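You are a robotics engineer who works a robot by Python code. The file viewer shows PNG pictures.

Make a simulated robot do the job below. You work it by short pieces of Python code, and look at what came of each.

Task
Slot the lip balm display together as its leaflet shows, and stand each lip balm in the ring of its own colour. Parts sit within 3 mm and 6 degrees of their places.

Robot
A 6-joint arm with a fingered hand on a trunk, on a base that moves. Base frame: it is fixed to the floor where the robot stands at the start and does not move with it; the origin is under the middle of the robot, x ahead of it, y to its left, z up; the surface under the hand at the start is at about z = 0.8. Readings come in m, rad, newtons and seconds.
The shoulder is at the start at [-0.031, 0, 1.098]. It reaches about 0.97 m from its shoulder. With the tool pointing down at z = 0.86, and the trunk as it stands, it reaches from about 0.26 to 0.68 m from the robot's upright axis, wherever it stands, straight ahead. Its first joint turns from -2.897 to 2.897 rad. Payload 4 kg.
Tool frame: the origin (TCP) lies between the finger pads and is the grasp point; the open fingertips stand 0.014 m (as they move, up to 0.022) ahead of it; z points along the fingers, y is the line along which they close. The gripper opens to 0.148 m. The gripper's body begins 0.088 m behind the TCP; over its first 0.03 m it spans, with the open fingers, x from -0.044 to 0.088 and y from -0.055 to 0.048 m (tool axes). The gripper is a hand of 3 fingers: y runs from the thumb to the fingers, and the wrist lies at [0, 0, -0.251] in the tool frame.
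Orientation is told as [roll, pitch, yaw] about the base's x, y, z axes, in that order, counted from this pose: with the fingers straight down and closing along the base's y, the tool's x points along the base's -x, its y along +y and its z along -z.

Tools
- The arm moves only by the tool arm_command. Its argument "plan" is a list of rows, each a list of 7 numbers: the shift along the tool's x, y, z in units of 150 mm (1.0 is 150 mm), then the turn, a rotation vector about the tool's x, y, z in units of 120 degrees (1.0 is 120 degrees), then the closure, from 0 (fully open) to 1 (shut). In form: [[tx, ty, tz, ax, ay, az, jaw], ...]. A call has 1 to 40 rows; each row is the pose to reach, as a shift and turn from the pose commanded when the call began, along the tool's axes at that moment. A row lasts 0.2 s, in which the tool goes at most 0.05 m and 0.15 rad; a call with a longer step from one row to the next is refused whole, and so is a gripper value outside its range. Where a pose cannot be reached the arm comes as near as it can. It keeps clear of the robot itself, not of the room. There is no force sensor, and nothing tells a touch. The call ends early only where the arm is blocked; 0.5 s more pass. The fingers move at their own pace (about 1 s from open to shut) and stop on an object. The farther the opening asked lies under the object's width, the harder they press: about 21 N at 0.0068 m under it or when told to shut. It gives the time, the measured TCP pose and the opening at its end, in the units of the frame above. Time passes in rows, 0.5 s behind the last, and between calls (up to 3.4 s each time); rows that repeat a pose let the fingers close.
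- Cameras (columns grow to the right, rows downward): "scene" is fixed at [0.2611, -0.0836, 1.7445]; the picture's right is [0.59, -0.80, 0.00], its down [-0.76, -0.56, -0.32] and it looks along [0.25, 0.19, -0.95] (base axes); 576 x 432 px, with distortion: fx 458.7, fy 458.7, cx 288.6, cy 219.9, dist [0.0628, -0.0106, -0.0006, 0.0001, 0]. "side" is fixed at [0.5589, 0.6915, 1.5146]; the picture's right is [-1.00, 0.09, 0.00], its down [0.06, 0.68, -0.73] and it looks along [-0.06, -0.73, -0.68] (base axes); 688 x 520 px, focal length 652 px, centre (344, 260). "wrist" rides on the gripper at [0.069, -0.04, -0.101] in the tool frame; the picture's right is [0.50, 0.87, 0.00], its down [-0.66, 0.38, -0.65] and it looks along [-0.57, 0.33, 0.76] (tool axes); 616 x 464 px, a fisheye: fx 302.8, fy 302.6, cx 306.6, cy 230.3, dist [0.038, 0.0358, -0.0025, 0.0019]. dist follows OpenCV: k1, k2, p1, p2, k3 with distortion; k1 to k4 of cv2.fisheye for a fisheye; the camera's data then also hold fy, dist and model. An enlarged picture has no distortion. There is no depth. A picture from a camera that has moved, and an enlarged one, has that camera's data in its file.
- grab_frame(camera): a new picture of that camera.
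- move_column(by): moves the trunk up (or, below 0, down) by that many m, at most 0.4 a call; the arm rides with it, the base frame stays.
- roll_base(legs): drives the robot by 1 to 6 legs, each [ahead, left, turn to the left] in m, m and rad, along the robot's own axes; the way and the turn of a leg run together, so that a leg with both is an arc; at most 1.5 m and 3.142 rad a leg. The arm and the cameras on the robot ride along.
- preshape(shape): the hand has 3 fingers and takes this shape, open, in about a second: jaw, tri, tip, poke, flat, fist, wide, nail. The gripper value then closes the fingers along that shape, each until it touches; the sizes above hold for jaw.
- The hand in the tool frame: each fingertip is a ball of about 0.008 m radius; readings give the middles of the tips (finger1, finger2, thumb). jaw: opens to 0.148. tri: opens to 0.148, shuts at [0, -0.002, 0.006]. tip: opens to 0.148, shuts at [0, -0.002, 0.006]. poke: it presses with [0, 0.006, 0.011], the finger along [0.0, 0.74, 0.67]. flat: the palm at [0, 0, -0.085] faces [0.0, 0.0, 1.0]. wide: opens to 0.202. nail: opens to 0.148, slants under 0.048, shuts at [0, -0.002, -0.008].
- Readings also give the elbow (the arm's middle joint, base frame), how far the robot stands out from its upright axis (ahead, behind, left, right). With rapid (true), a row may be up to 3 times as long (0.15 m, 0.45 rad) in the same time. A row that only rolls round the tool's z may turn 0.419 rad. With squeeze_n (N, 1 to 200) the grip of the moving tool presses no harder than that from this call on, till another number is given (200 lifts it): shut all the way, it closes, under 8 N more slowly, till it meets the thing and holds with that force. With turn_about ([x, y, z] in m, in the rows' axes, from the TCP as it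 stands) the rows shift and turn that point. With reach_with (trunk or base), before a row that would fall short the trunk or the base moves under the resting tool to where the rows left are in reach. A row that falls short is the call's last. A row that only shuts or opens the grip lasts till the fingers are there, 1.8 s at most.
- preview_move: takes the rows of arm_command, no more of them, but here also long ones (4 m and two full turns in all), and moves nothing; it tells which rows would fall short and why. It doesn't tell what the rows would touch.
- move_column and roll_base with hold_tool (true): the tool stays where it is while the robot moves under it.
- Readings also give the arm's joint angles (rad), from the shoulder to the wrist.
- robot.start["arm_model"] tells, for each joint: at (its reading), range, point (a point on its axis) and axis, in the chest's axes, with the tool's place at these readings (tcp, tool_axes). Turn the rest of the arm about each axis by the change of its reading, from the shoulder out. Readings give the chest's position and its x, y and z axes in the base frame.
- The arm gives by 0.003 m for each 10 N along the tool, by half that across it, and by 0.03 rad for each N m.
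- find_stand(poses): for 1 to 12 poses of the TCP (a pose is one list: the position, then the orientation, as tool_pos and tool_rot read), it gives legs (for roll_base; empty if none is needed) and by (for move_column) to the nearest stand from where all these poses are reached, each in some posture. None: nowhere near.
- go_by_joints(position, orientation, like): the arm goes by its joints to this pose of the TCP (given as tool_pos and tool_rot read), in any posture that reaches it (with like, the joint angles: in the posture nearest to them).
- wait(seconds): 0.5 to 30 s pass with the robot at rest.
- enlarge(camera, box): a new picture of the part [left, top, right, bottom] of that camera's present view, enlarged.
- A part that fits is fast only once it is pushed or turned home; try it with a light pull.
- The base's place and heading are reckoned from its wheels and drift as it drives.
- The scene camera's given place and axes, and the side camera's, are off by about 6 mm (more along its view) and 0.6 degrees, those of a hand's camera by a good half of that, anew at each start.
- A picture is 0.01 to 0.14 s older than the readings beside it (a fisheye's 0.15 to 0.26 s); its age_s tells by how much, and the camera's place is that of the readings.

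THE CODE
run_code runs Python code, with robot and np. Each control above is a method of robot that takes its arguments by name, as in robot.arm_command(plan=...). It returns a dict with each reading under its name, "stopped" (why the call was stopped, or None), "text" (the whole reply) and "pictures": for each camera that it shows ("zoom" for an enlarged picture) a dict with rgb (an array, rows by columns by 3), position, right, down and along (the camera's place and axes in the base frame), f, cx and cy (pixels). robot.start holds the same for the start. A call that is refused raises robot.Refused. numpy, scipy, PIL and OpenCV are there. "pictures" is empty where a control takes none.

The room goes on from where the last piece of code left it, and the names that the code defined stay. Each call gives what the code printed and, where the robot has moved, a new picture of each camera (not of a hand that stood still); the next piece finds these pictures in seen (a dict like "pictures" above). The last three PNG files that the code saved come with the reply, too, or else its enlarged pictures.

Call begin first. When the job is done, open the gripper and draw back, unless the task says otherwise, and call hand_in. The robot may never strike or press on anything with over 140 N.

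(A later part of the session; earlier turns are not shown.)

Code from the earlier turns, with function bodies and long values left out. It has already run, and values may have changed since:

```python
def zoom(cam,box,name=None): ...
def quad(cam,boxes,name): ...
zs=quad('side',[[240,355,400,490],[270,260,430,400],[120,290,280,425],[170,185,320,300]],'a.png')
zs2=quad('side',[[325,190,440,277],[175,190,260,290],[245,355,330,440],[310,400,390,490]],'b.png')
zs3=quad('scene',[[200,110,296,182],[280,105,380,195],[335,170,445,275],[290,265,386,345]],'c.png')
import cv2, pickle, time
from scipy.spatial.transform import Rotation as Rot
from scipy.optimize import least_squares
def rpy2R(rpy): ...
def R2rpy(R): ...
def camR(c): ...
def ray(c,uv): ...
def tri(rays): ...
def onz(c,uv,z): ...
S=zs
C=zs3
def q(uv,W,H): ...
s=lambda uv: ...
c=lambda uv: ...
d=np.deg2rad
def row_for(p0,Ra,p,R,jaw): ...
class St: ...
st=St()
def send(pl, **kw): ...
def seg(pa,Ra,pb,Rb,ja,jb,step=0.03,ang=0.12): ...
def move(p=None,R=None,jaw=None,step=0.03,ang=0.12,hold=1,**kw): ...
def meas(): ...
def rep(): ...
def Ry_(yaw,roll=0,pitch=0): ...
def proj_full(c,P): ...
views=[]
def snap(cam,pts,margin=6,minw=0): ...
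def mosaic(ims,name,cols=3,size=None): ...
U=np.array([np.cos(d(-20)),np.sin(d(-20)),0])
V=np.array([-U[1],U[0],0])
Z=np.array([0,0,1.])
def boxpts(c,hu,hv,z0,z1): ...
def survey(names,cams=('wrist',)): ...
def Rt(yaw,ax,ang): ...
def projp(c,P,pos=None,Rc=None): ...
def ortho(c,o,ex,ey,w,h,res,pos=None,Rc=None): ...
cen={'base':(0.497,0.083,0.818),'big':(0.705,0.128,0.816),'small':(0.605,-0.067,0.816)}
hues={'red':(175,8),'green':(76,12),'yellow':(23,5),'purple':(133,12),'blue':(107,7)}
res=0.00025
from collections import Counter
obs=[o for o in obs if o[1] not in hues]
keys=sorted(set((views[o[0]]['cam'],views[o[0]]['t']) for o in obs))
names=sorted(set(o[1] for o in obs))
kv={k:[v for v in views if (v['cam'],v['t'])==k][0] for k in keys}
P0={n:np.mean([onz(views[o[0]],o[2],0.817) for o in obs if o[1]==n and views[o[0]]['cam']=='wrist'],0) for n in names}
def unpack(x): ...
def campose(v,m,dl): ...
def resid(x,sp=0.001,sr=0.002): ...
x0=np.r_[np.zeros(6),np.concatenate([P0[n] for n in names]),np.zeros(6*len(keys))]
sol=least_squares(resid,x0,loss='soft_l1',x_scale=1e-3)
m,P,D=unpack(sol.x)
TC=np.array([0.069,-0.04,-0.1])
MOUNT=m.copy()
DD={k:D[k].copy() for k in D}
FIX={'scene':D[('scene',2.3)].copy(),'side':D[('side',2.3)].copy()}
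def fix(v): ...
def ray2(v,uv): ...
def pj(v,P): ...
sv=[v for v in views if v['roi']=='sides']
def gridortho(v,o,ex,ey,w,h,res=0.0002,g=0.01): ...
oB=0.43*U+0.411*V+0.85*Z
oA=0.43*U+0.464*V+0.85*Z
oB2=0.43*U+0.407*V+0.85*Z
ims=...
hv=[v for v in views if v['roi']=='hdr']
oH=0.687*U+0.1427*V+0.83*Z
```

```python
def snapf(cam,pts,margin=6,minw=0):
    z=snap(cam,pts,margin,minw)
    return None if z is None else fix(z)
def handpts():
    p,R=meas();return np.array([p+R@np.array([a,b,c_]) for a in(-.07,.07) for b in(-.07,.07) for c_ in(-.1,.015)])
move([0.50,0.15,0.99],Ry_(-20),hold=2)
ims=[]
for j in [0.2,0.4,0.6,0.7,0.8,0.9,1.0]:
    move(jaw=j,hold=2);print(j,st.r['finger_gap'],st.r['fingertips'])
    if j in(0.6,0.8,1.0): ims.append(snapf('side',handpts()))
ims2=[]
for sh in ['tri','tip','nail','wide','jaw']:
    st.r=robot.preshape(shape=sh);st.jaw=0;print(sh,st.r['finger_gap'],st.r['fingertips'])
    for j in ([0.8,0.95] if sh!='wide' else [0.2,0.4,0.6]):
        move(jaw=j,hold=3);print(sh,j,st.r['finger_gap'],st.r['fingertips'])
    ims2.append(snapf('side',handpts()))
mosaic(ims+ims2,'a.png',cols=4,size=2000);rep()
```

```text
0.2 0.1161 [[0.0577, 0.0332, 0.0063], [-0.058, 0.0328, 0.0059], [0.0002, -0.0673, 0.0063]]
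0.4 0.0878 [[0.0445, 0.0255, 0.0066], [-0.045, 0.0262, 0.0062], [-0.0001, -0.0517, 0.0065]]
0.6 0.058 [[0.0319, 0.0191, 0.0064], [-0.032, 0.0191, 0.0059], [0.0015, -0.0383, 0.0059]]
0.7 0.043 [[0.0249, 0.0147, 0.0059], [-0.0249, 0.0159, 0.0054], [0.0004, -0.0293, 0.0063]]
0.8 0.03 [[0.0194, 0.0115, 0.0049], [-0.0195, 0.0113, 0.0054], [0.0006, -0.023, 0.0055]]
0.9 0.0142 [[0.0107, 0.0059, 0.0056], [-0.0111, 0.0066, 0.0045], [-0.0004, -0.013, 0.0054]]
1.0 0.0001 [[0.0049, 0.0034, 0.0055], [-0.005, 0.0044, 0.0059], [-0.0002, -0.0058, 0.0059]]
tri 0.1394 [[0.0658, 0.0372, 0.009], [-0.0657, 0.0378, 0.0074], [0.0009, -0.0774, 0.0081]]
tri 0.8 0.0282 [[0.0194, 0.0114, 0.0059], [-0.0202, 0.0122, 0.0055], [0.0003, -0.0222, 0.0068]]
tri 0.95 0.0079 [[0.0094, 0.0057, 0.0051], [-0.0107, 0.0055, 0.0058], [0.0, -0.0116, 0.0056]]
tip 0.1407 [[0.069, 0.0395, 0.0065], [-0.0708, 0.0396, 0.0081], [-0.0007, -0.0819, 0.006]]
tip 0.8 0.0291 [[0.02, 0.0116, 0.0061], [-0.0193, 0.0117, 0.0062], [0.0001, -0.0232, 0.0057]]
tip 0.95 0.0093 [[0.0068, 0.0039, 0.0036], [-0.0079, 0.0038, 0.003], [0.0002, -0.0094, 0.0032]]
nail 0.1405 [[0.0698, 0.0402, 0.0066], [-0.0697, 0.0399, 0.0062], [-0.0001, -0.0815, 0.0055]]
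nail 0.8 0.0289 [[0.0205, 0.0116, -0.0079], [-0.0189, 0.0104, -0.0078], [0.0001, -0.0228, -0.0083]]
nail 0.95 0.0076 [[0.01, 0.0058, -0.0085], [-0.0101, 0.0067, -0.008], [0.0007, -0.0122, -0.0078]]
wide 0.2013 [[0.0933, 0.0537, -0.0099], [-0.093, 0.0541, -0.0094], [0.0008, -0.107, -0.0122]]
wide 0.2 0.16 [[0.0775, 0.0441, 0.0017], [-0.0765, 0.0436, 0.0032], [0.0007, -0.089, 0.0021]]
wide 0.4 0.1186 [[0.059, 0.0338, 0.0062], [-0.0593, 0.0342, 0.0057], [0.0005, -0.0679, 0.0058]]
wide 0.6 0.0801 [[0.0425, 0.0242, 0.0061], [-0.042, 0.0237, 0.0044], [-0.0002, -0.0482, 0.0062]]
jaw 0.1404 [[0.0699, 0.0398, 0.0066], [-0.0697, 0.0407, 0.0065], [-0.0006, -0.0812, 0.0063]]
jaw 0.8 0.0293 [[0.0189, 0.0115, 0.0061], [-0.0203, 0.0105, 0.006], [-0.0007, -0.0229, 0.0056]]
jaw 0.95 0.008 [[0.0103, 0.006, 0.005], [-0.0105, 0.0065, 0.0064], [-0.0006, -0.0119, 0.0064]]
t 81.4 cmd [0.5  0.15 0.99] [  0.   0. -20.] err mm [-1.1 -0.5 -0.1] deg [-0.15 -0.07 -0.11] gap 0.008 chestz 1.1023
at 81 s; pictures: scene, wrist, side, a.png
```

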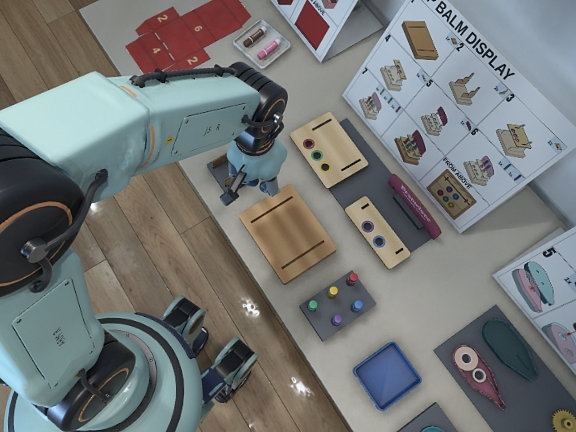

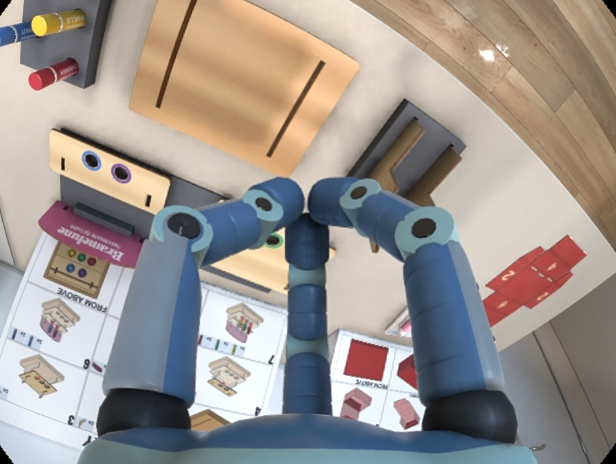

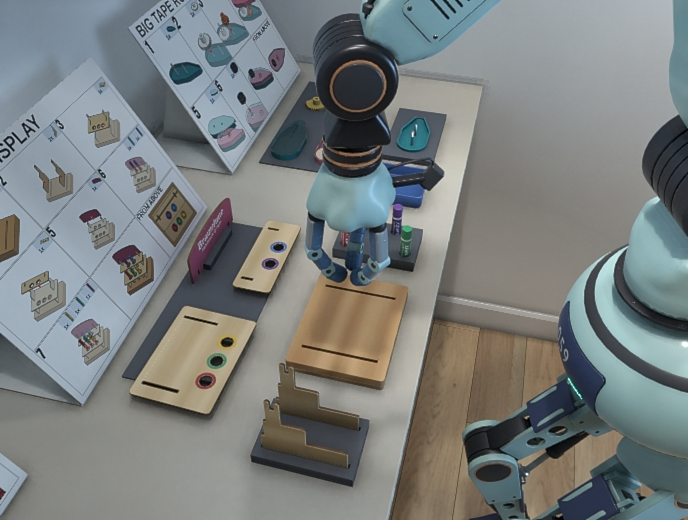

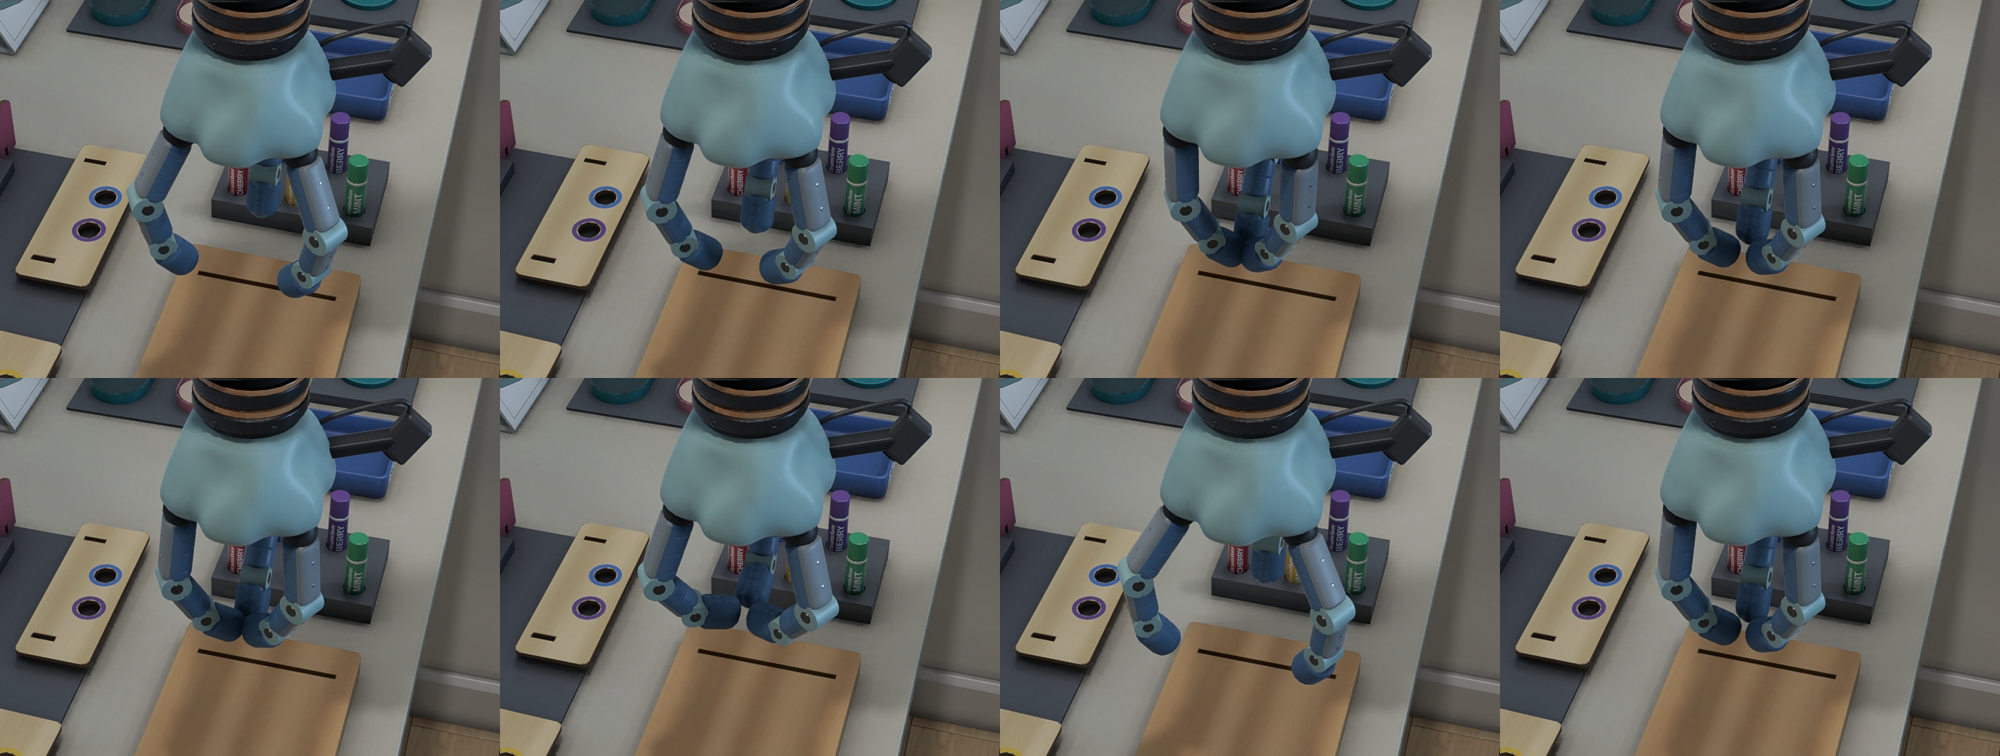

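```python
from scipy.ndimage import map_coordinates
def rect(x0,x1,y0,y1,hole=False):
    L=np.array([[x0,y0],[x1,y0],[x1,y1],[x0,y1]],float);return L[::-1] if hole else L
def circ(x,y,r,hole=True,n=24):
    a=np.arange(n)*2*np.pi/n;L=np.stack([x+r*np.cos(a),y+r*np.sin(a)],1);return L[::-1] if hole else L
def rrect(x0,x1,y0,y1,r):
    return np.array([[x0+r,y0],[x1-r,y0],[x1-.29*r,y0+.29*r],[x1,y0+r],[x1,y1-r],[x1-.29*r,y1-.29*r],[x1-r,y1],[x0+r,y1],[x0+.29*r,y1-.29*r],[x0,y1-r],[x0,y0+r],[x0+.29*r,y0+.29*r]],float)
# a prism: loops (mm; outer CCW, holes CW) in the (a,b) plane, c from c0 to c1; axes: matrix mapping (a,b,c)->object xyz
AXF=np.eye(3);AXS=np.array([[1,0,0],[0,0,-1],[0,1,0.]]);AXH=np.array([[0,0,-1],[-1,0,0],[0,1,0.]])
def m_base(q): return dict(ax=AXF,c=(-18,0),loops=[rrect(-q['hd'],q['hd'],-q['hw'],q['hw'],5),rect(-q['sl'],q['sl'],q['sp']-q['sw'],q['sp']+q['sw'],1),rect(-q['sl'],q['sl'],-q['sp']-q['sw'],-q['sp']+q['sw'],1)],decals=[],toponly=True)
def m_shelf(q,ys): return dict(ax=AXF,c=(-q['th'],0),loops=[rrect(q['x0'],q['x1'],-q['hw'],q['hw'],5),rect(-q['sl'],q['sl'],q['sp']-q['sw'],q['sp']+q['sw'],1),rect(-q['sl'],q['sl'],-q['sp']-q['sw'],-q['sp']+q['sw'],1)]+[circ(q['rx'],y*q['ry'],9) for y in ys],decals=[circ(q['rx'],y*q['ry'],q['rr'],0,36) for y in ys],toponly=True,skip=list(range(3,3+len(ys))))
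def m_big(q): return m_shelf(q,(-1,0,1))
def m_small(q): return m_shelf(q,(-1,1))
def m_side(q):
    h=q['hl'];b=q['bot'];cb=q['cb']
    L=[[-h+cb,b],[h-cb,b],[h,b+cb],[h,0],[q['xb'],0],[q['xb'],q['z1']],[q['pb'],q['z1']],[q['pb'],q['z2']-2],[q['pb']-2,q['z2']],[q['nb']+1.5,q['z2']],[q['nb'],q['z2']-1.5],[q['nb'],q['zn']],[q['nf'],q['zn']],[q['nf'],q['z2']-1.5],[q['nf']-1.5,q['z2']],[q['pf']+2,q['z2']],[q['pf'],q['z2']-2],[q['pf'],q['z1']],[q['xf']+2,q['z1']],[q['xf'],q['z1']-2],[q['xf'],0],[-h,0],[-h,b+cb]]
    return dict(ax=AXS,c=(-q['ht'],q['ht']),loops=[np.array(L,float)],decals=[])
def m_hdr(q):
    w=q['hw'];sp=q['sp'];sw=q['sw'];n=q['zn']
    top=[[x,q['zs']+(q['zt']-q['zs'])*np.cos(np.arcsin(x/80*0.999))**q['ex']] for x in (72,62,50,35,18,0,-18,-35,-50,-62,-72)]
    L=[[-w,0],[-sp-sw-1.5,0],[-sp-sw,1.5],[-sp-sw,n],[-sp+sw,n],[-sp+sw,1.5],[-sp+sw+1.5,0],[sp-sw-1.5,0],[sp-sw,1.5],[sp-sw,n],[sp+sw,n],[sp+sw,1.5],[sp+sw+1.5,0],[w,0],[w,q['zs']]]+top+[[-w,q['zs']]]
    return dict(ax=AXH,c=(-q['ht'],q['ht']),loops=[np.array(L,float)],decals=[])
DIM={'base':dict(hd=68,hw=90,sl=53.3,sp=60,sw=2.35),
 'big':dict(x0=-78,x1=35.5,hw=80,sl=26.2,sp=60,sw=2.5,rx=-52.7,ry=34,rr=13.5,th=4),
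 'small':dict(x0=-43,x1=17,hw=80,sl=9.6,sp=60,sw=2.5,rx=-22.8,ry=20,rr=13.5,th=4),
 'side':dict(hl=52.5,bot=-38.5,cb=2,xb=48.5,xf=-1.5,z1=30,z2=70,zn=56.5,pb=44.5,pf=27,nf=33,nb=38.5,ht=2),
 'hdr':dict(hw=79.5,sp=60,sw=2.5,zn=11.5,zs=45,zt=62,ex=1.0,ht=2)}
MF={'base':m_base,'big':m_big,'small':m_small,'side':m_side,'hdr':m_hdr}
class Ob:
    def __init__(s,kind,p,R): s.kind=kind;s.p=np.array(p,float);s.R=np.array(R);s._m=None
    def model(s,q=None): return MF[s.kind](q or DIM[s.kind])
    def __repr__(s): return f"{s.kind} p={np.round(s.p*1e3,2)} rpy={np.round(np.rad2deg(Rot.from_matrix(s.R).as_euler('xyz')),2)}"
def Rz(a): return Rot.from_euler('z',d(a)).as_matrix()
def samples(M,sp=2.0):
    # index list: (is_decal, loop, edge, frac, face)
    out=[]
    for dec,LL in((0,M['loops']),(1,M['decals'])):
        for li,L in enumerate(LL):
            if not dec and li in M.get('skip',[]): continue
            for e in range(len(L)):
                ln=np.linalg.norm(L[(e+1)%len(L)]-L[e])
                if not dec and ln<4.2: continue
                n=max(1,int((ln-2)/sp))
                fr=[0.5] if n==1 else (1.3+np.arange(n)*(ln-2.6)/(n-1))/ln
                for f in fr:
                    for face in((1,) if dec or M.get('toponly') else (0,1)): out.append((dec,li,e,f,face))
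    return np.array(out)
def geom(M,S_):
    allL=M['loops']+M['decals'];off=np.cumsum([0]+[len(L) for L in allL]);A=np.concatenate(allL);B=np.concatenate([np.roll(L,-1,0) for L in allL])
    i=(off[(S_[:,1]+S_[:,0]*len(M['loops'])).astype(int)]+S_[:,2]).astype(int)
    ab=A[i]+(B[i]-A[i])*S_[:,3:4];t=B[i]-A[i];t/=np.linalg.norm(t,axis=1,keepdims=True)
    cc=np.where(S_[:,4]>0,M['c'][1],M['c'][0]);z0=np.zeros(len(i))
    P=np.c_[ab,cc]@M['ax'].T*1e-3;T=np.c_[t,z0]@M['ax'].T;N1=np.c_[t[:,1],-t[:,0],z0]@M['ax'].T;N2=np.c_[z0,z0,np.where(S_[:,4]>0,1,-1)]@M['ax'].T
    return P,T,N1,N2
_mc={}
def raster(ob):
    key=(ob.kind,tuple(DIM[ob.kind].values()))
    if key not in _mc:
        M=ob.model();im=np.zeros((1200,1200),np.uint8)
        for i,L in enumerate(M['loops']): cv2.fillPoly(im,[np.round((L*5+600)*16).astype(np.int32)],0 if i else 1,shift=4)
        _mc[key]=(cv2.erode(im,np.ones((4,4),np.uint8)),M)
    return _mc[key]
def hidden(ob,cam,Pw):
    im,M=raster(ob);o=(cam-ob.p)@ob.R@M['ax']*1e3;Q=(Pw-ob.p)@ob.R@M['ax']*1e3;h=np.zeros(len(Q),bool);L=np.linalg.norm(Q-o,axis=1)
    for cc in np.linspace(M['c'][0],M['c'][1],5):
        with np.errstate(all='ignore'): tt=(cc-o[2])/(Q[:,2]-o[2])
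        tt=np.nan_to_num(tt,nan=-1,posinf=-1,neginf=-1)
        X=o+tt[:,None]*(Q-o);ij=np.clip(np.round(X[:,:2]*5+600),0,1199).astype(int)
        h|=(tt>0)&((1-tt)*L>0.8)&(im[ij[:,1],ij[:,0]]>0)
    return h
def prep(v):
    if 'lab' not in v:
        v['lab']=cv2.GaussianBlur(np.sqrt(v['rgb'].astype(np.float32))*16,(0,0),0.8)
        hsv=cv2.cvtColor(cv2.GaussianBlur(v['rgb'],(0,0),1.5),cv2.COLOR_RGB2HSV)
        fm=((hsv[...,0]>85)&(hsv[...,0]<114)&(hsv[...,1]>85))|((hsv[...,0]>75)&(hsv[...,0]<105)&(hsv[...,1]>28)&(hsv[...,2]>95))
        fm=cv2.morphologyEx(fm.astype(np.uint8),cv2.MORPH_OPEN,np.ones((5,5),np.uint8))
        v['fm']=cv2.dilate(fm,np.ones((9,9),np.uint8))
        v['wood']=(((hsv[...,0]<32)|(hsv[...,0]>150))&(hsv[...,1]>55)).astype(np.uint8)
def match(ob,v,S_,rng,occ=(),zmin=None,thr=3.0):
    prep(v);M=ob.model();P,T,N1,N2=geom(M,S_)
    Pw=P@ob.R.T+ob.p;w=v['pos']-Pw;dist=np.linalg.norm(w,axis=1);w=w/dist[:,None]
    a=(w*(N1@ob.R.T)).sum(1);b=(w*(N2@ob.R.T)).sum(1)
    ok=(a>0.02)|(b>0.02)
    th=(M['c'][1]-M['c'][0])*1e-3
    ok&=~((a>0)&(b>0)&(a*th<0.0005))   # crease too near the silhouette
    if zmin is not None: ok&=Pw[:,2]>zmin
    for o in (ob,)+tuple(occ): ok&=~hidden(o,v['pos'],Pw)
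    uv=pj(v,Pw);t=pj(v,Pw+(T@ob.R.T)*1e-3)-uv;tl=np.linalg.norm(t,axis=1);t/=tl[:,None];n=np.c_[-t[:,1],t[:,0]]
    H,W=v['rgb'].shape[:2];ok&=(uv[:,0]>4)&(uv[:,0]<W-5)&(uv[:,1]>4)&(uv[:,1]<H-5)&((Pw-v['pos'])@v['Rc'][:,2]>0.02)
    idx=np.nonzero(ok)[0]
    if len(idx)==0: return None
    uv,t,n=uv[idx],t[idx],n[idx];ppm=v['f']/((Pw[idx]-v['pos'])@v['Rc'][:,2])*1e-3
    rp=np.maximum(rng*ppm,2.0);K=int(np.ceil(rp.max()))+2;ss=np.arange(-K,K+.01,0.5)
    pr=0
    for dt in(-1.5,0,1.5):
        X=(uv[:,None,:]+ss[None,:,None]*n[:,None,:]+dt*t[:,None,:]).astype(np.float32)
        pr=pr+cv2.remap(v['lab'],X[...,0],X[...,1],cv2.INTER_LINEAR,borderMode=cv2.BORDER_REPLICATE)/3
    g=np.linalg.norm(pr[:,2:]-pr[:,:-2],axis=2);s2=ss[1:-1]
    pk=np.zeros_like(g,bool);pk[:,1:-1]=(g[:,1:-1]>=g[:,:-2])&(g[:,1:-1]>g[:,2:])
    sc=np.where(pk&(np.abs(s2)[None]<=rp[:,None]),np.sqrt(g)*np.exp(-0.5*(s2[None]/rp[:,None])**2*1.5),0)
    j=np.clip(sc.argmax(1),1,g.shape[1]-2);r_=np.arange(len(j));gm=g[r_,j]
    den=g[r_,j-1]-2*gm+g[r_,j+1];off=s2[j]+0.5*np.clip(0.5*(g[r_,j-1]-g[r_,j+1])/np.where(den<0,den,-1),-1,1)
    mu=uv+off[:,None]*n
    at=lambda im,X:im[np.clip(np.round(X[:,1]),0,H-1).astype(int),np.clip(np.round(X[:,0]),0,W-1).astype(int)]
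    good=(sc.max(1)>0)&(gm>thr)&((at(v['fm'],mu)==0)|(S_[idx,0]>0))&((at(v['wood'],mu+3*n)+at(v['wood'],mu-3*n))>0)
    return dict(v=v,S=S_[idx][good],uv=mu[good],n=n[good],ppm=ppm[good],alluv=uv,ob=ob)
def fit(obs_,vs,rngs=(2,1,0.6,0.5),dims=None,occ=(),zmin=None,prior=(0.01,0.1),camfree=None,verbose=True,sp=2.0):
    """obs_: objects to fit together; dims: {kind:[names]}; camfree: (pos sigma, rot sigma) to free the wrist poses"""
    if isinstance(obs_,Ob): obs_=[obs_]
    dims=dims or {};dl=[(k,n) for k in dims for n in dims[k]];vs=[v for v in vs if v is not None]
    ck=sorted(set((v['cam'],v['t']) for v in vs if camfree and v['cam'] in camfree)) 
    init=[(o.p.copy(),o.R.copy()) for o in obs_];cacc={k:np.zeros(6) for k in ck}
    for rng in rngs:
        ms=[]
        for i,o in enumerate(obs_):
            S_=samples(o.model(),sp)
            for v in vs:
                if 'only' in v and o.kind not in v['only']: continue
                mm=match(o,v,S_,rng,tuple(x for x in list(obs_)+list(occ) if x is not o),zmin if not isinstance(zmin,dict) else zmin.get(o.kind))
                if mm and len(mm['uv'])>3: mm['i']=i;mm['P']=geom(o.model(),mm['S'])[0];ms.append(mm)
        no=6*len(obs_)
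        def f(x):
            Q={k:dict(DIM[k]) for k in dims}
            for j,(k,n) in enumerate(dl): Q[k][n]+=x[no+j]
            Ms={k:MF[k](Q[k]) for k in dims}
            ps=[(o.p+x[6*i:6*i+3]*1e-3,Rot.from_rotvec(x[6*i+3:6*i+6]*1e-2).as_matrix()@o.R) for i,o in enumerate(obs_)]
            cs={k:x[no+len(dl)+6*j:no+len(dl)+6*j+6] for j,k in enumerate(ck)};cR={k:Rot.from_rotvec(cs[k][3:]*1e-2).as_matrix() for k in ck}
            r=[]
            for mm in ms:
                k=mm['ob'].kind;P=geom(Ms[k],mm['S'])[0] if k in Ms else mm['P'];p,R=ps[mm['i']];v=mm['v'];kk=(v['cam'],v['t'])
                pos,Rc=(v['pos']+cs[kk][:3]*1e-3,cR[kk]@v['Rc']) if kk in cs else (v['pos'],v['Rc'])
                r.append(((projp(v,P@R.T+p,pos,Rc)-mm['uv'])*mm['n']).sum(1)/mm['ppm']/(0.3*max(rng,0.5)))
            for (p,R),(pi,Ri) in zip(ps,init): r.append((p-pi)/prior[0]);r.append(Rot.from_matrix(R@Ri.T).as_rotvec()/prior[1])
            r.append(x[no:no+len(dl)]/3)
            for k in ck:
                a=cacc[k]+cs[k];sg=camfree[k[0]]
                r.append(np.repeat(np.r_[a[:3]*1e-3/sg[0],a[3:]*1e-2/sg[1]]/3,27))
            return np.concatenate(r)
        so=least_squares(f,np.zeros(no+len(dl)+6*len(ck)),loss='cauchy',max_nfev=12,diff_step=None);x=so.x
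        for i,o in enumerate(obs_): o.p=o.p+x[6*i:6*i+3]*1e-3;o.R=Rot.from_rotvec(x[6*i+3:6*i+6]*1e-2).as_matrix()@o.R
        for j,(k,n) in enumerate(dl): DIM[k][n]=float(DIM[k][n]+x[no+j])
        for j,k in enumerate(ck):
            cx=x[no+len(dl)+6*j:no+len(dl)+6*j+6];cacc[k]+=cx
            for v in vs:
                if (v['cam'],v['t'])==k: v['pos']=v['pos']+cx[:3]*1e-3;v['Rc']=Rot.from_rotvec(cx[3:]*1e-2).as_matrix()@v['Rc']
    nm=sum(len(mm['uv']) for mm in ms);e=np.abs(so.fun[:nm])*0.3*max(rng,0.5)
    if verbose:
        print('fit n',nm,'of',sum(len(mm['alluv']) for mm in ms),'med mm %.3f'%np.median(e),'inl %.2f'%np.mean(e<0.25))
        for o in obs_: print('  ',o)
        for k in dims: print('  ',k,{n:round(x_,2) for n,x_ in DIM[k].items()})
    fit.cacc=cacc
    return ms
def overlay(v,obl,occ=(),col=(0,255,0),gain=1.2):
    im=np.clip(v['rgb'].astype(float)*gain,0,255).astype(np.uint8).copy()
    for o in obl:
        M=o.model();S_=samples(M,1.5);P,T,N1,N2=geom(M,S_);Pw=P@o.R.T+o.p;w=v['pos']-Pw
        ok=((w*(N1@o.R.T)).sum(1)>0)|((w*(N2@o.R.T)).sum(1)>0)
        for x in list(obl)+list(occ): ok&=~hidden(x,v['pos'],Pw)
        ok&=(Pw-v['pos'])@v['Rc'][:,2]>0.02
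        for u_ in pj(v,Pw[ok]):
            if np.abs(u_).max()<3000: cv2.circle(im,(int(u_[0]*16),int(u_[1]*16)),12,col,-1,cv2.LINE_AA,4)
    return im
def mk(kind,a,b):
    mid=(P[a]+P[b])/2;dv=P[a]-P[b];return Ob(kind,mid,Rz(np.rad2deg(np.arctan2(dv[1],dv[0]))-90))
base=mk('base','baseL','baseR');big=mk('big','bigL','bigR');small=mk('small','smallL','smallR')
t0=time.time()
for o,dn in((base,['hd','hw','sl','sp','sw']),(big,['x0','x1','hw','sl','sp','sw','rx','ry','rr']),(small,['x0','x1','hw','sl','sp','sw','rx','ry','rr'])):
    fit(o,[v for v in views if v['roi']==o.kind],dims={o.kind:dn},rngs=(1.5,0.8,0.5),sp=3)
sA=Ob('side',0.4315*U+0.462*V+0.8425*Z,Rz(-19.7));sB=Ob('side',0.4315*U+0.409*V+0.8425*Z,Rz(-19.7))
S[0]['roi']='sides';C[0]['roi']='sides';S[0]['t']=C[0]['t']=2.3
svs=sv[3:]+[S[0],C[0]]
fit([sA,sB],svs,zmin=0.819,rngs=(2,1.5,1))
fit([sA,sB],svs,zmin=0.819,dims={'side':['hl','xb','xf','z1','z2','zn','pb','pf','nf','nb','ht']},rngs=(1,0.7,0.5))
print(time.time()-t0)
mosaic([overlay(v,[sA,sB]) for v in svs],'a.png',cols=3)
robot.wait(seconds=0.5);
```

```text
fit n 5006 of 5233 med mm 0.076 inl 0.92
   base p=[491.4   82.79 818.77] rpy=[ -0.02  -0.02 -19.68]
   base {'hd': 67.93, 'hw': 90.07, 'sl': 53.43, 'sp': 59.99, 'sw': 2.39}
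fit n 4258 of 4710 med mm 0.052 inl 0.98
   big p=[724.67 117.85 816.66] rpy=[ -0.1    0.07 -21.41]
   big {'x0': -78.03, 'x1': 35.56, 'hw': 79.83, 'sl': 26.11, 'sp': 59.88, 'sw': 2.51, 'rx': -52.2, 'ry': 34.03, 'rr': 13.5, 'th': 4}
fit n 2777 of 3169 med mm 0.050 inl 0.98
   small p=[619.05 -74.25 816.85] rpy=[  0.02  -0.1  -19.63]
   small {'x0': -42.61, 'x1': 16.78, 'hw': 79.92, 'sl': 9.58, 'sp': 60.03, 'sw': 2.55, 'rx': -22.84, 'ry': 20.01, 'rr': 13.48, 'th': 4}
fit n 2625 of 2929 med mm 0.178 inl 0.62
   side p=[563.47 286.4  841.27] rpy=[  0.06  -0.24 -19.66]
   side p=[545.99 237.51 841.55] rpy=[  0.14  -0.24 -19.68]
fit n 2582 of 2908 med mm 0.127 inl 0.74
   side p=[563.96 286.18 841.24] rpy=[ -0.04  -0.08 -19.67]
   side p=[546.3  237.44 841.47] rpy=[  0.16   0.06 -19.64]
   side {'hl': 52.46, 'bot': -38.5, 'cb': 2, 'xb': 47.83, 'xf': -2.11, 'z1': 29.98, 'z2': 69.88, 'zn': 55.85, 'pb': 43.92, 'pf': 26.12, 'nf': 32.49, 'nb': 37.77, 'ht': 1.96}
22.961812496185303
at 82 s; pictures: scene, wrist, side
```

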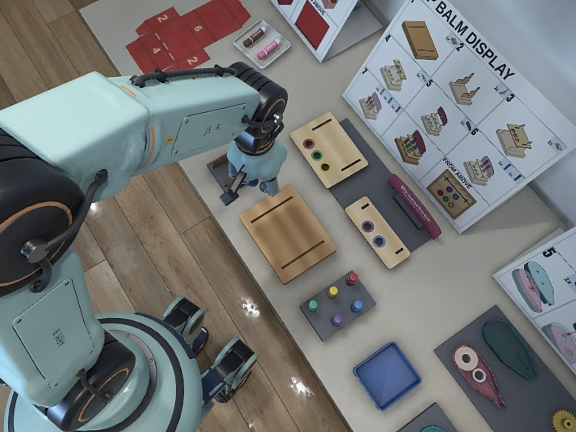

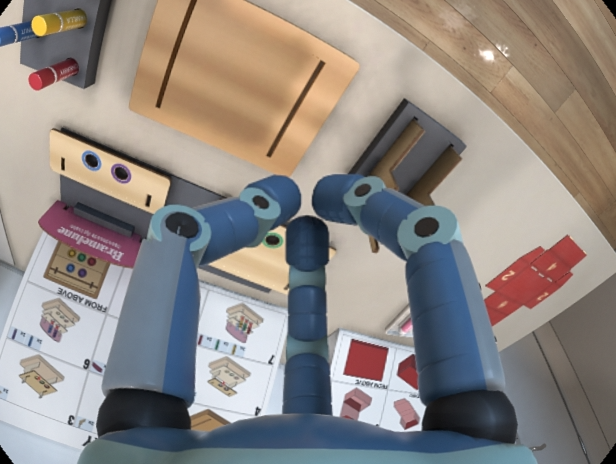

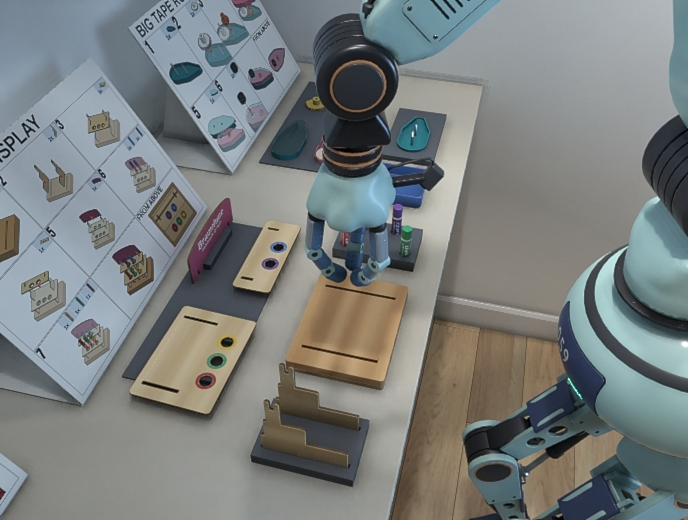

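View /workdir/runs/start0/a.png

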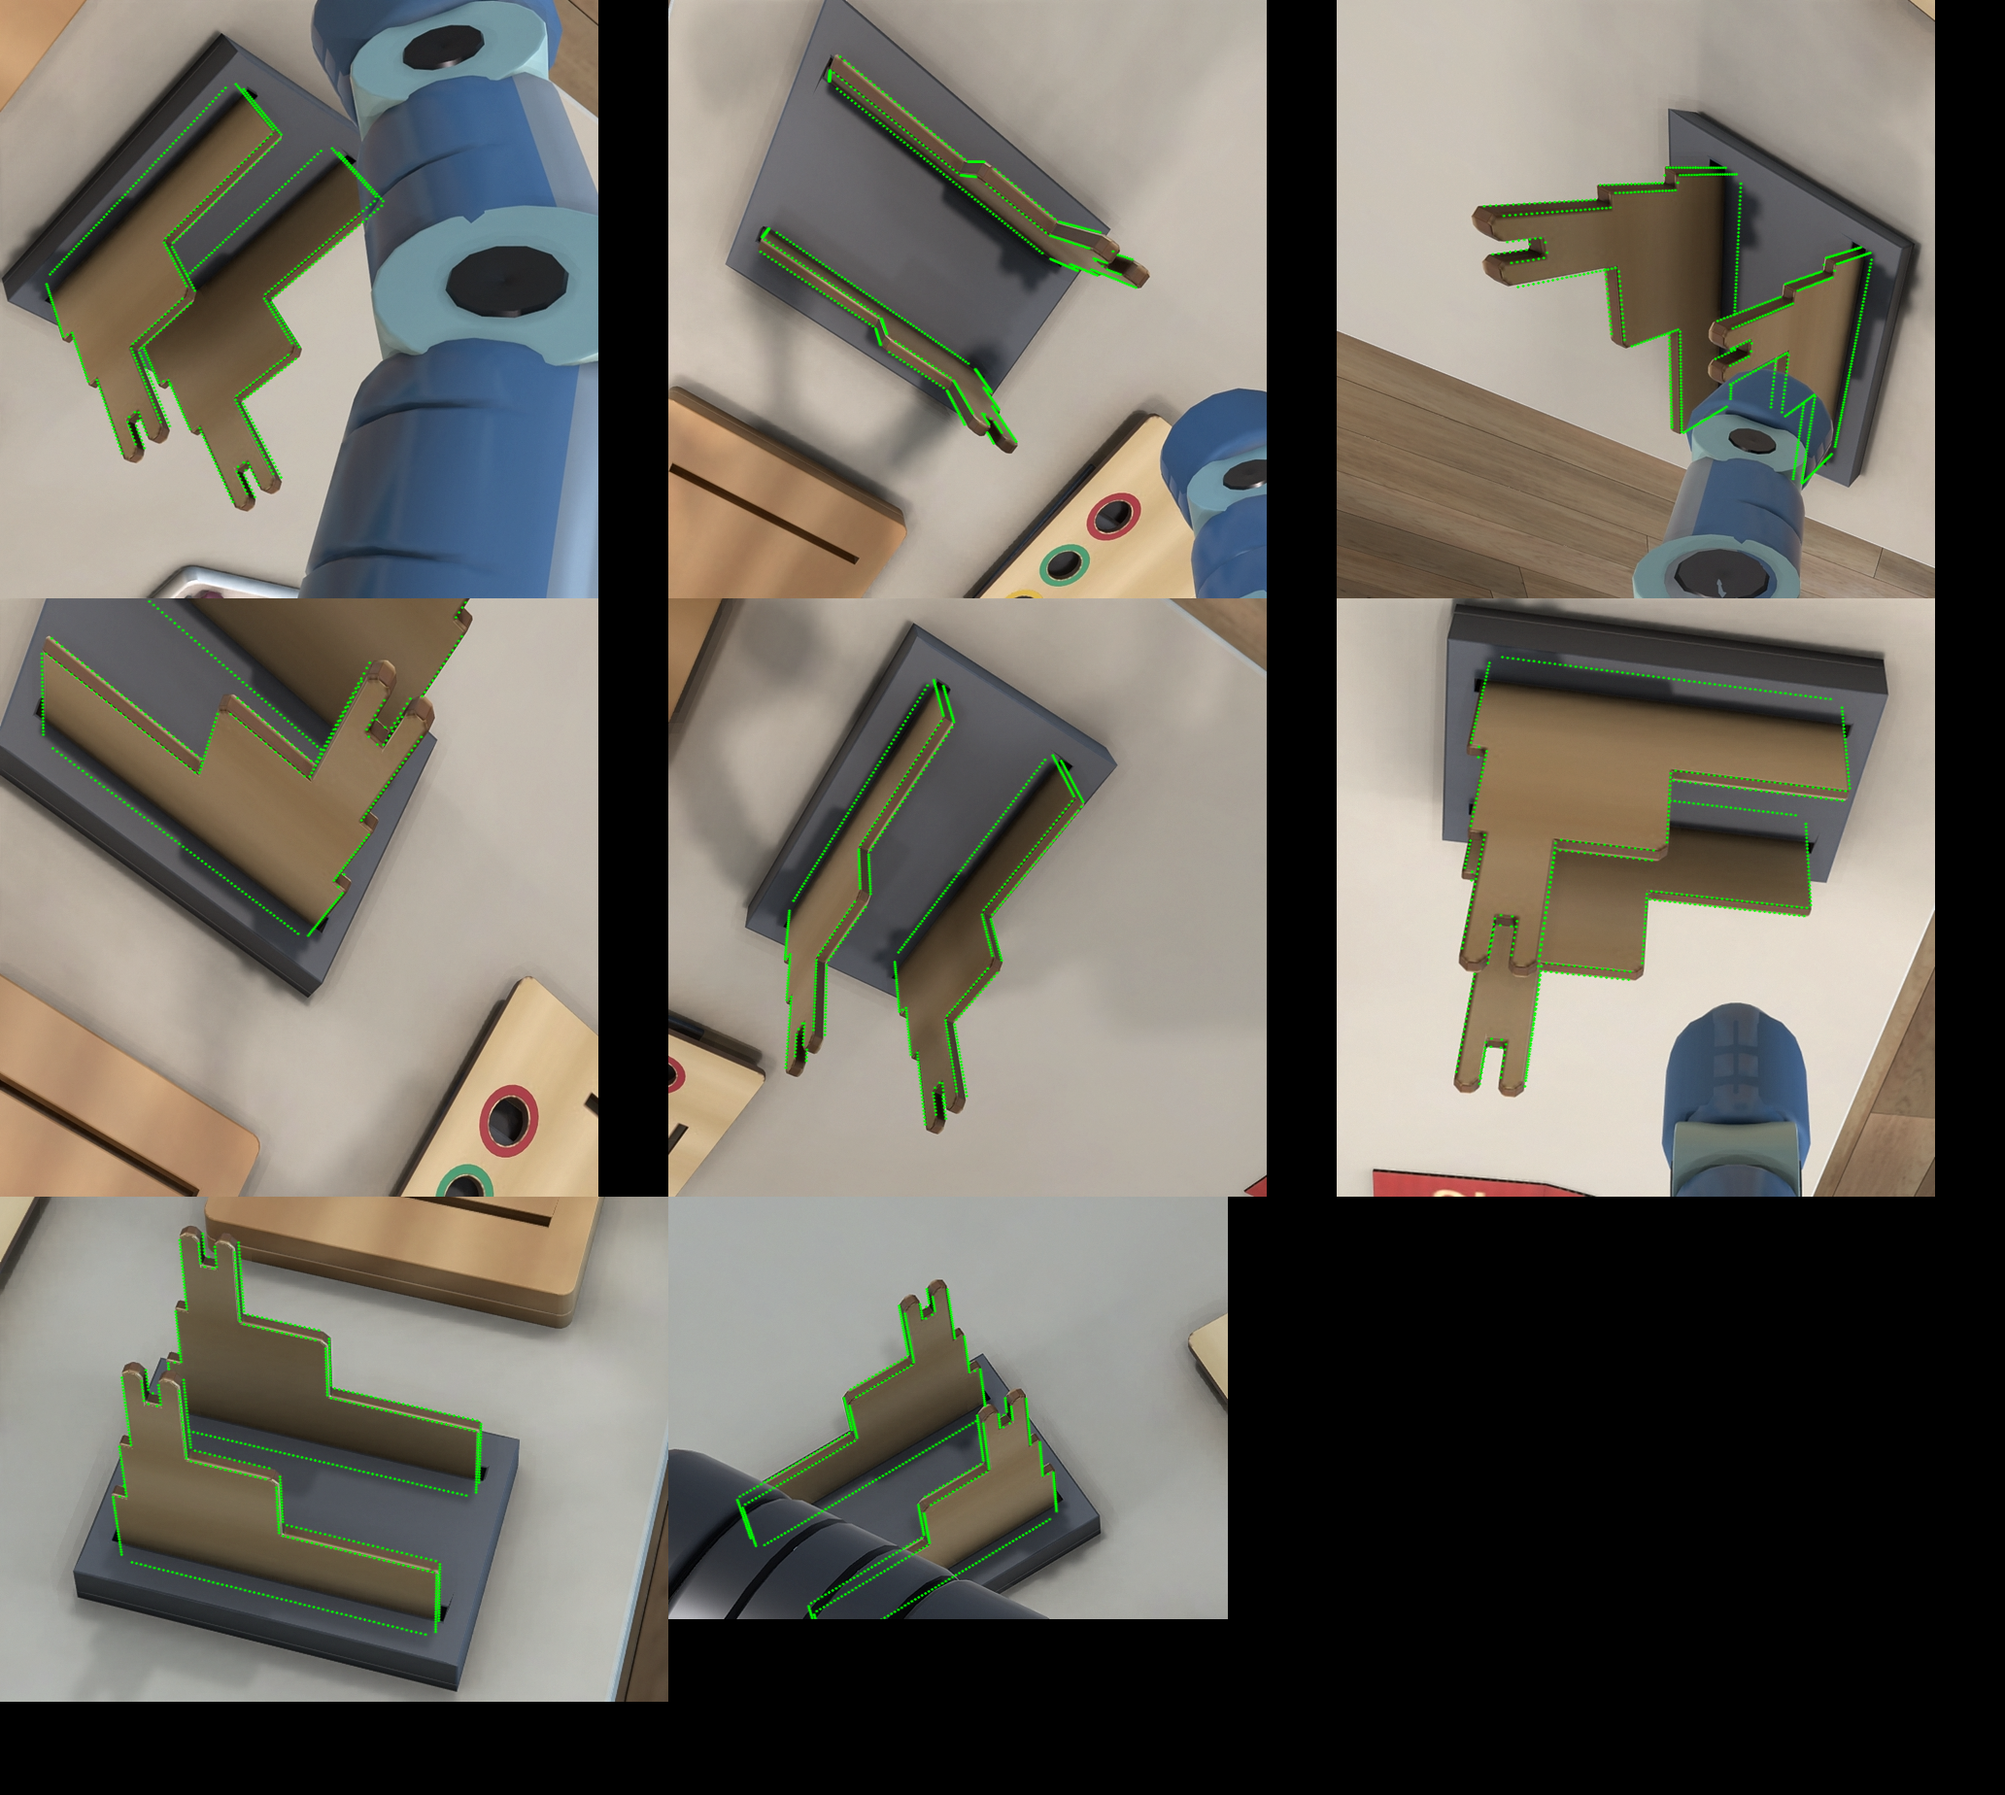

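```python
def fitcam(vs,obl,rngs=(2.5,1.2,0.6),sig=(0.002,0.004),occ=(),zmin=None,verbose=True,sp=2.5):
    vs=[v for v in vs if v is not None];p0_,R0_=vs[0]['pos'].copy(),vs[0]['Rc'].copy()
    for rng in rngs:
        ms=[]
        for o in obl:
            S_=samples(o.model(),sp)
            for v in vs:
                mm=match(o,v,S_,rng,tuple(x for x in list(obl)+list(occ) if x is not o),(zmin or {}).get(o.kind,0.8195 if o.kind=='side' else None))
                if mm and len(mm['uv'])>3: mm['P']=geom(o.model(),mm['S'])[0]@o.R.T+o.p;ms.append(mm)
        if not ms: print('no landmarks');return
        pc,Rc=vs[0]['pos'],vs[0]['Rc']
        def f(x):
            pos=pc+x[:3]*1e-3;R=Rot.from_rotvec(x[3:]*1e-2).as_matrix()@Rc
            r=[((projp(mm['v'],mm['P'],pos,R)-mm['uv'])*mm['n']).sum(1)/mm['ppm']/(0.3*max(rng,0.5)) for mm in ms]
            r.append(np.repeat(np.r_[(pos-p0_)/sig[0],Rot.from_matrix(R@R0_.T).as_rotvec()/sig[1]]/3,27))
            return np.concatenate(r)
        so=least_squares(f,np.zeros(6),loss='cauchy',max_nfev=20);x=so.x
        for v in vs: v['pos']=pc+x[:3]*1e-3;v['Rc']=Rot.from_rotvec(x[3:]*1e-2).as_matrix()@Rc
    nm=sum(len(mm['uv']) for mm in ms);e=np.abs(so.fun[:nm])*0.3*max(rng,0.5)
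    if verbose: print(' cam',vs[0]['cam'],'n',nm,'med %.3f inl %.2f'%(np.median(e),np.mean(e<0.25)),'dp',np.round((vs[0]['pos']-p0_)*1e3,2),'dr',np.round(np.rad2deg(Rot.from_matrix(vs[0]['Rc']@R0_.T).as_rotvec()),2))
hdr=Ob('hdr',0.689*U+0.1427*V+0.8035*Z,Rz(-19.7))
hvs=[hv[i] for i in (0,1,3,4,5,6)]
fit(hdr,hvs,rngs=(2,1),zmin=0.803)
fit(hdr,hvs,rngs=(2,1,0.6),dims={'hdr':['hw','sp','sw','zn','zs','zt','ex','ht']})
stops={}
for v in views: stops.setdefault((v['cam'],v['t']),[]).append(v)
stops[('side',2.3)]+=[S[0]];stops[('scene',2.3)]+=[C[0]]
for k,vs in stops.items(): fitcam(vs,[base,big,small,sA,sB],rngs=(0.8,0.5),sig=(0.002,0.004) if k[0]=='wrist' else (0.005,0.005),sp=4,occ=[hdr])
for o in (base,big,small): fit(o,[v for v in views if v['roi']==o.kind],rngs=(0.6,),sp=4)
fit([sA,sB],svs,zmin=0.819,dims={'side':['hl','xb','xf','z1','zn','pb','pf','nf','nb','ht']},rngs=(0.7,0.5))
mosaic([overlay(v,[hdr]) for v in hvs],'a.png',cols=3,size=1500)
wv=[vs[0] for k,vs in stops.items() if k[0]=='wrist' and k[1]>4.1]
TCT=np.mean([v['tR'].T@(v['pos']-v['tp']) for v in wv],0);RCT=Rot.from_matrix([v['tR'].T@v['Rc'] for v in wv]).mean().as_matrix()
print(TCT,np.mean([v['cR'].T@(v['pos']-v['cp']) for v in wv],0))
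for cam in('scene','side'):
    v=stops[(cam,2.3)][0];FIX[cam]=np.r_[v['pos']-v['position'],Rot.from_matrix(v['Rc']@camR(v).T).as_rotvec()]
```

```text
fit n 1296 of 1650 med mm 0.134 inl 0.75
   hdr p=[ 696.37 -101.66  803.31] rpy=[ -0.13  -0.02 -19.72]
fit n 1299 of 1655 med mm 0.099 inl 0.87
   hdr p=[ 696.45 -101.91  802.82] rpy=[  0.08  -0.1  -19.57]
   hdr {'hw': 79.89, 'sp': 60.21, 'sw': 2.59, 'zn': 11.97, 'zs': 46.86, 'zt': 62.57, 'ex': 1.17, 'ht': 1.9}
 cam scene n 1116 med 0.081 inl 0.87 dp [ 0.01 -1.66 -0.4 ] dr [ 0.09 -0.01  0.04]
 cam side n 1411 med 0.067 inl 0.94 dp [ 0.59 -0.14 -0.46] dr [-0.02  0.03 -0.02]
 cam wrist n 1105 med 0.049 inl 0.91 dp [ 0.23 -0.07  0.4 ] dr [ 0.02  0.07 -0.  ]
 cam wrist n 1019 med 0.058 inl 0.90 dp [-0.02  0.12  0.03] dr [-0.03  0.    0.02]
 cam wrist n 1130 med 0.060 inl 0.93 dp [-0.16  0.13 -0.07] dr [-0.02 -0.03 -0.01]
 cam wrist n 742 med 0.048 inl 0.95 dp [-0.04 -0.24  0.27] dr [0.06 0.   0.01]
 cam wrist n 517 med 0.041 inl 1.00 dp [ 0.39 -0.03 -0.07] dr [ 0.01  0.07 -0.02]
 cam wrist n 784 med 0.084 inl 0.93 dp [-0.04 -0.22 -0.03] dr [ 0.04  0.01 -0.01]
 cam wrist n 804 med 0.069 inl 0.87 dp [-0.19  0.04 -0.03] dr [-0.01 -0.05 -0.  ]
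 cam wrist n 753 med 0.039 inl 0.97 dp [-0.22  0.   -0.04] dr [-0.01 -0.05  0.01]
 cam wrist n 895 med 0.041 inl 0.95 dp [-0.56  0.51 -0.18] dr [-0.09 -0.1  -0.  ]
 cam wrist n 892 med 0.071 inl 0.92 dp [-0.05  0.12 -0.14] dr [-0.03 -0.02 -0.01]
 cam wrist n 594 med 0.029 inl 0.98 dp [-0.09  0.11 -0.23] dr [-0.03 -0.03 -0.  ]
 cam wrist n 1233 med 0.062 inl 0.87 dp [-0.11  0.03 -0.13] dr [ 0.   -0.03  0.  ]
 cam wrist n 828 med 0.053 inl 0.93 dp [ 0.07 -0.13  0.04] dr [0.02 0.01 0.01]
 cam wrist n 859 med 0.065 inl 0.89 dp [ 0.12  0.29 -0.02] dr [-0.05  0.02  0.  ]
 cam wrist n 634 med 0.047 inl 0.95 dp [ 0.06 -0.05  0.17] dr [ 0.    0.03 -0.  ]
fit n 3777 of 3950 med mm 0.055 inl 0.94
   base p=[491.4   82.78 818.77] rpy=[ -0.01  -0.03 -19.67]
fit n 3565 of 3918 med mm 0.040 inl 0.99
   big p=[724.65 117.86 816.69] rpy=[ -0.09   0.07 -21.41]
fit n 2302 of 2635 med mm 0.038 inl 0.99
   small p=[619.05 -74.25 816.87] rpy=[  0.04  -0.09 -19.62]
fit n 2547 of 2871 med mm 0.128 inl 0.76
   side p=[564.09 286.12 841.27] rpy=[ -0.08  -0.08 -19.64]
   side p=[546.31 237.42 841.42] rpy=[  0.18   0.19 -19.56]
   side {'hl': 52.55, 'bot': -38.5, 'cb': 2, 'xb': 47.74, 'xf': -2.14, 'z1': 29.98, 'z2': 69.88, 'zn': 55.82, 'pb': 43.82, 'pf': 26.17, 'nf': 32.34, 'nb': 37.64, 'ht': 1.93}
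[ 0.0705 -0.0401 -0.099 ] [ 0.0707 -0.0408 -0.0991]
at 82 s; pictures: a.png
```

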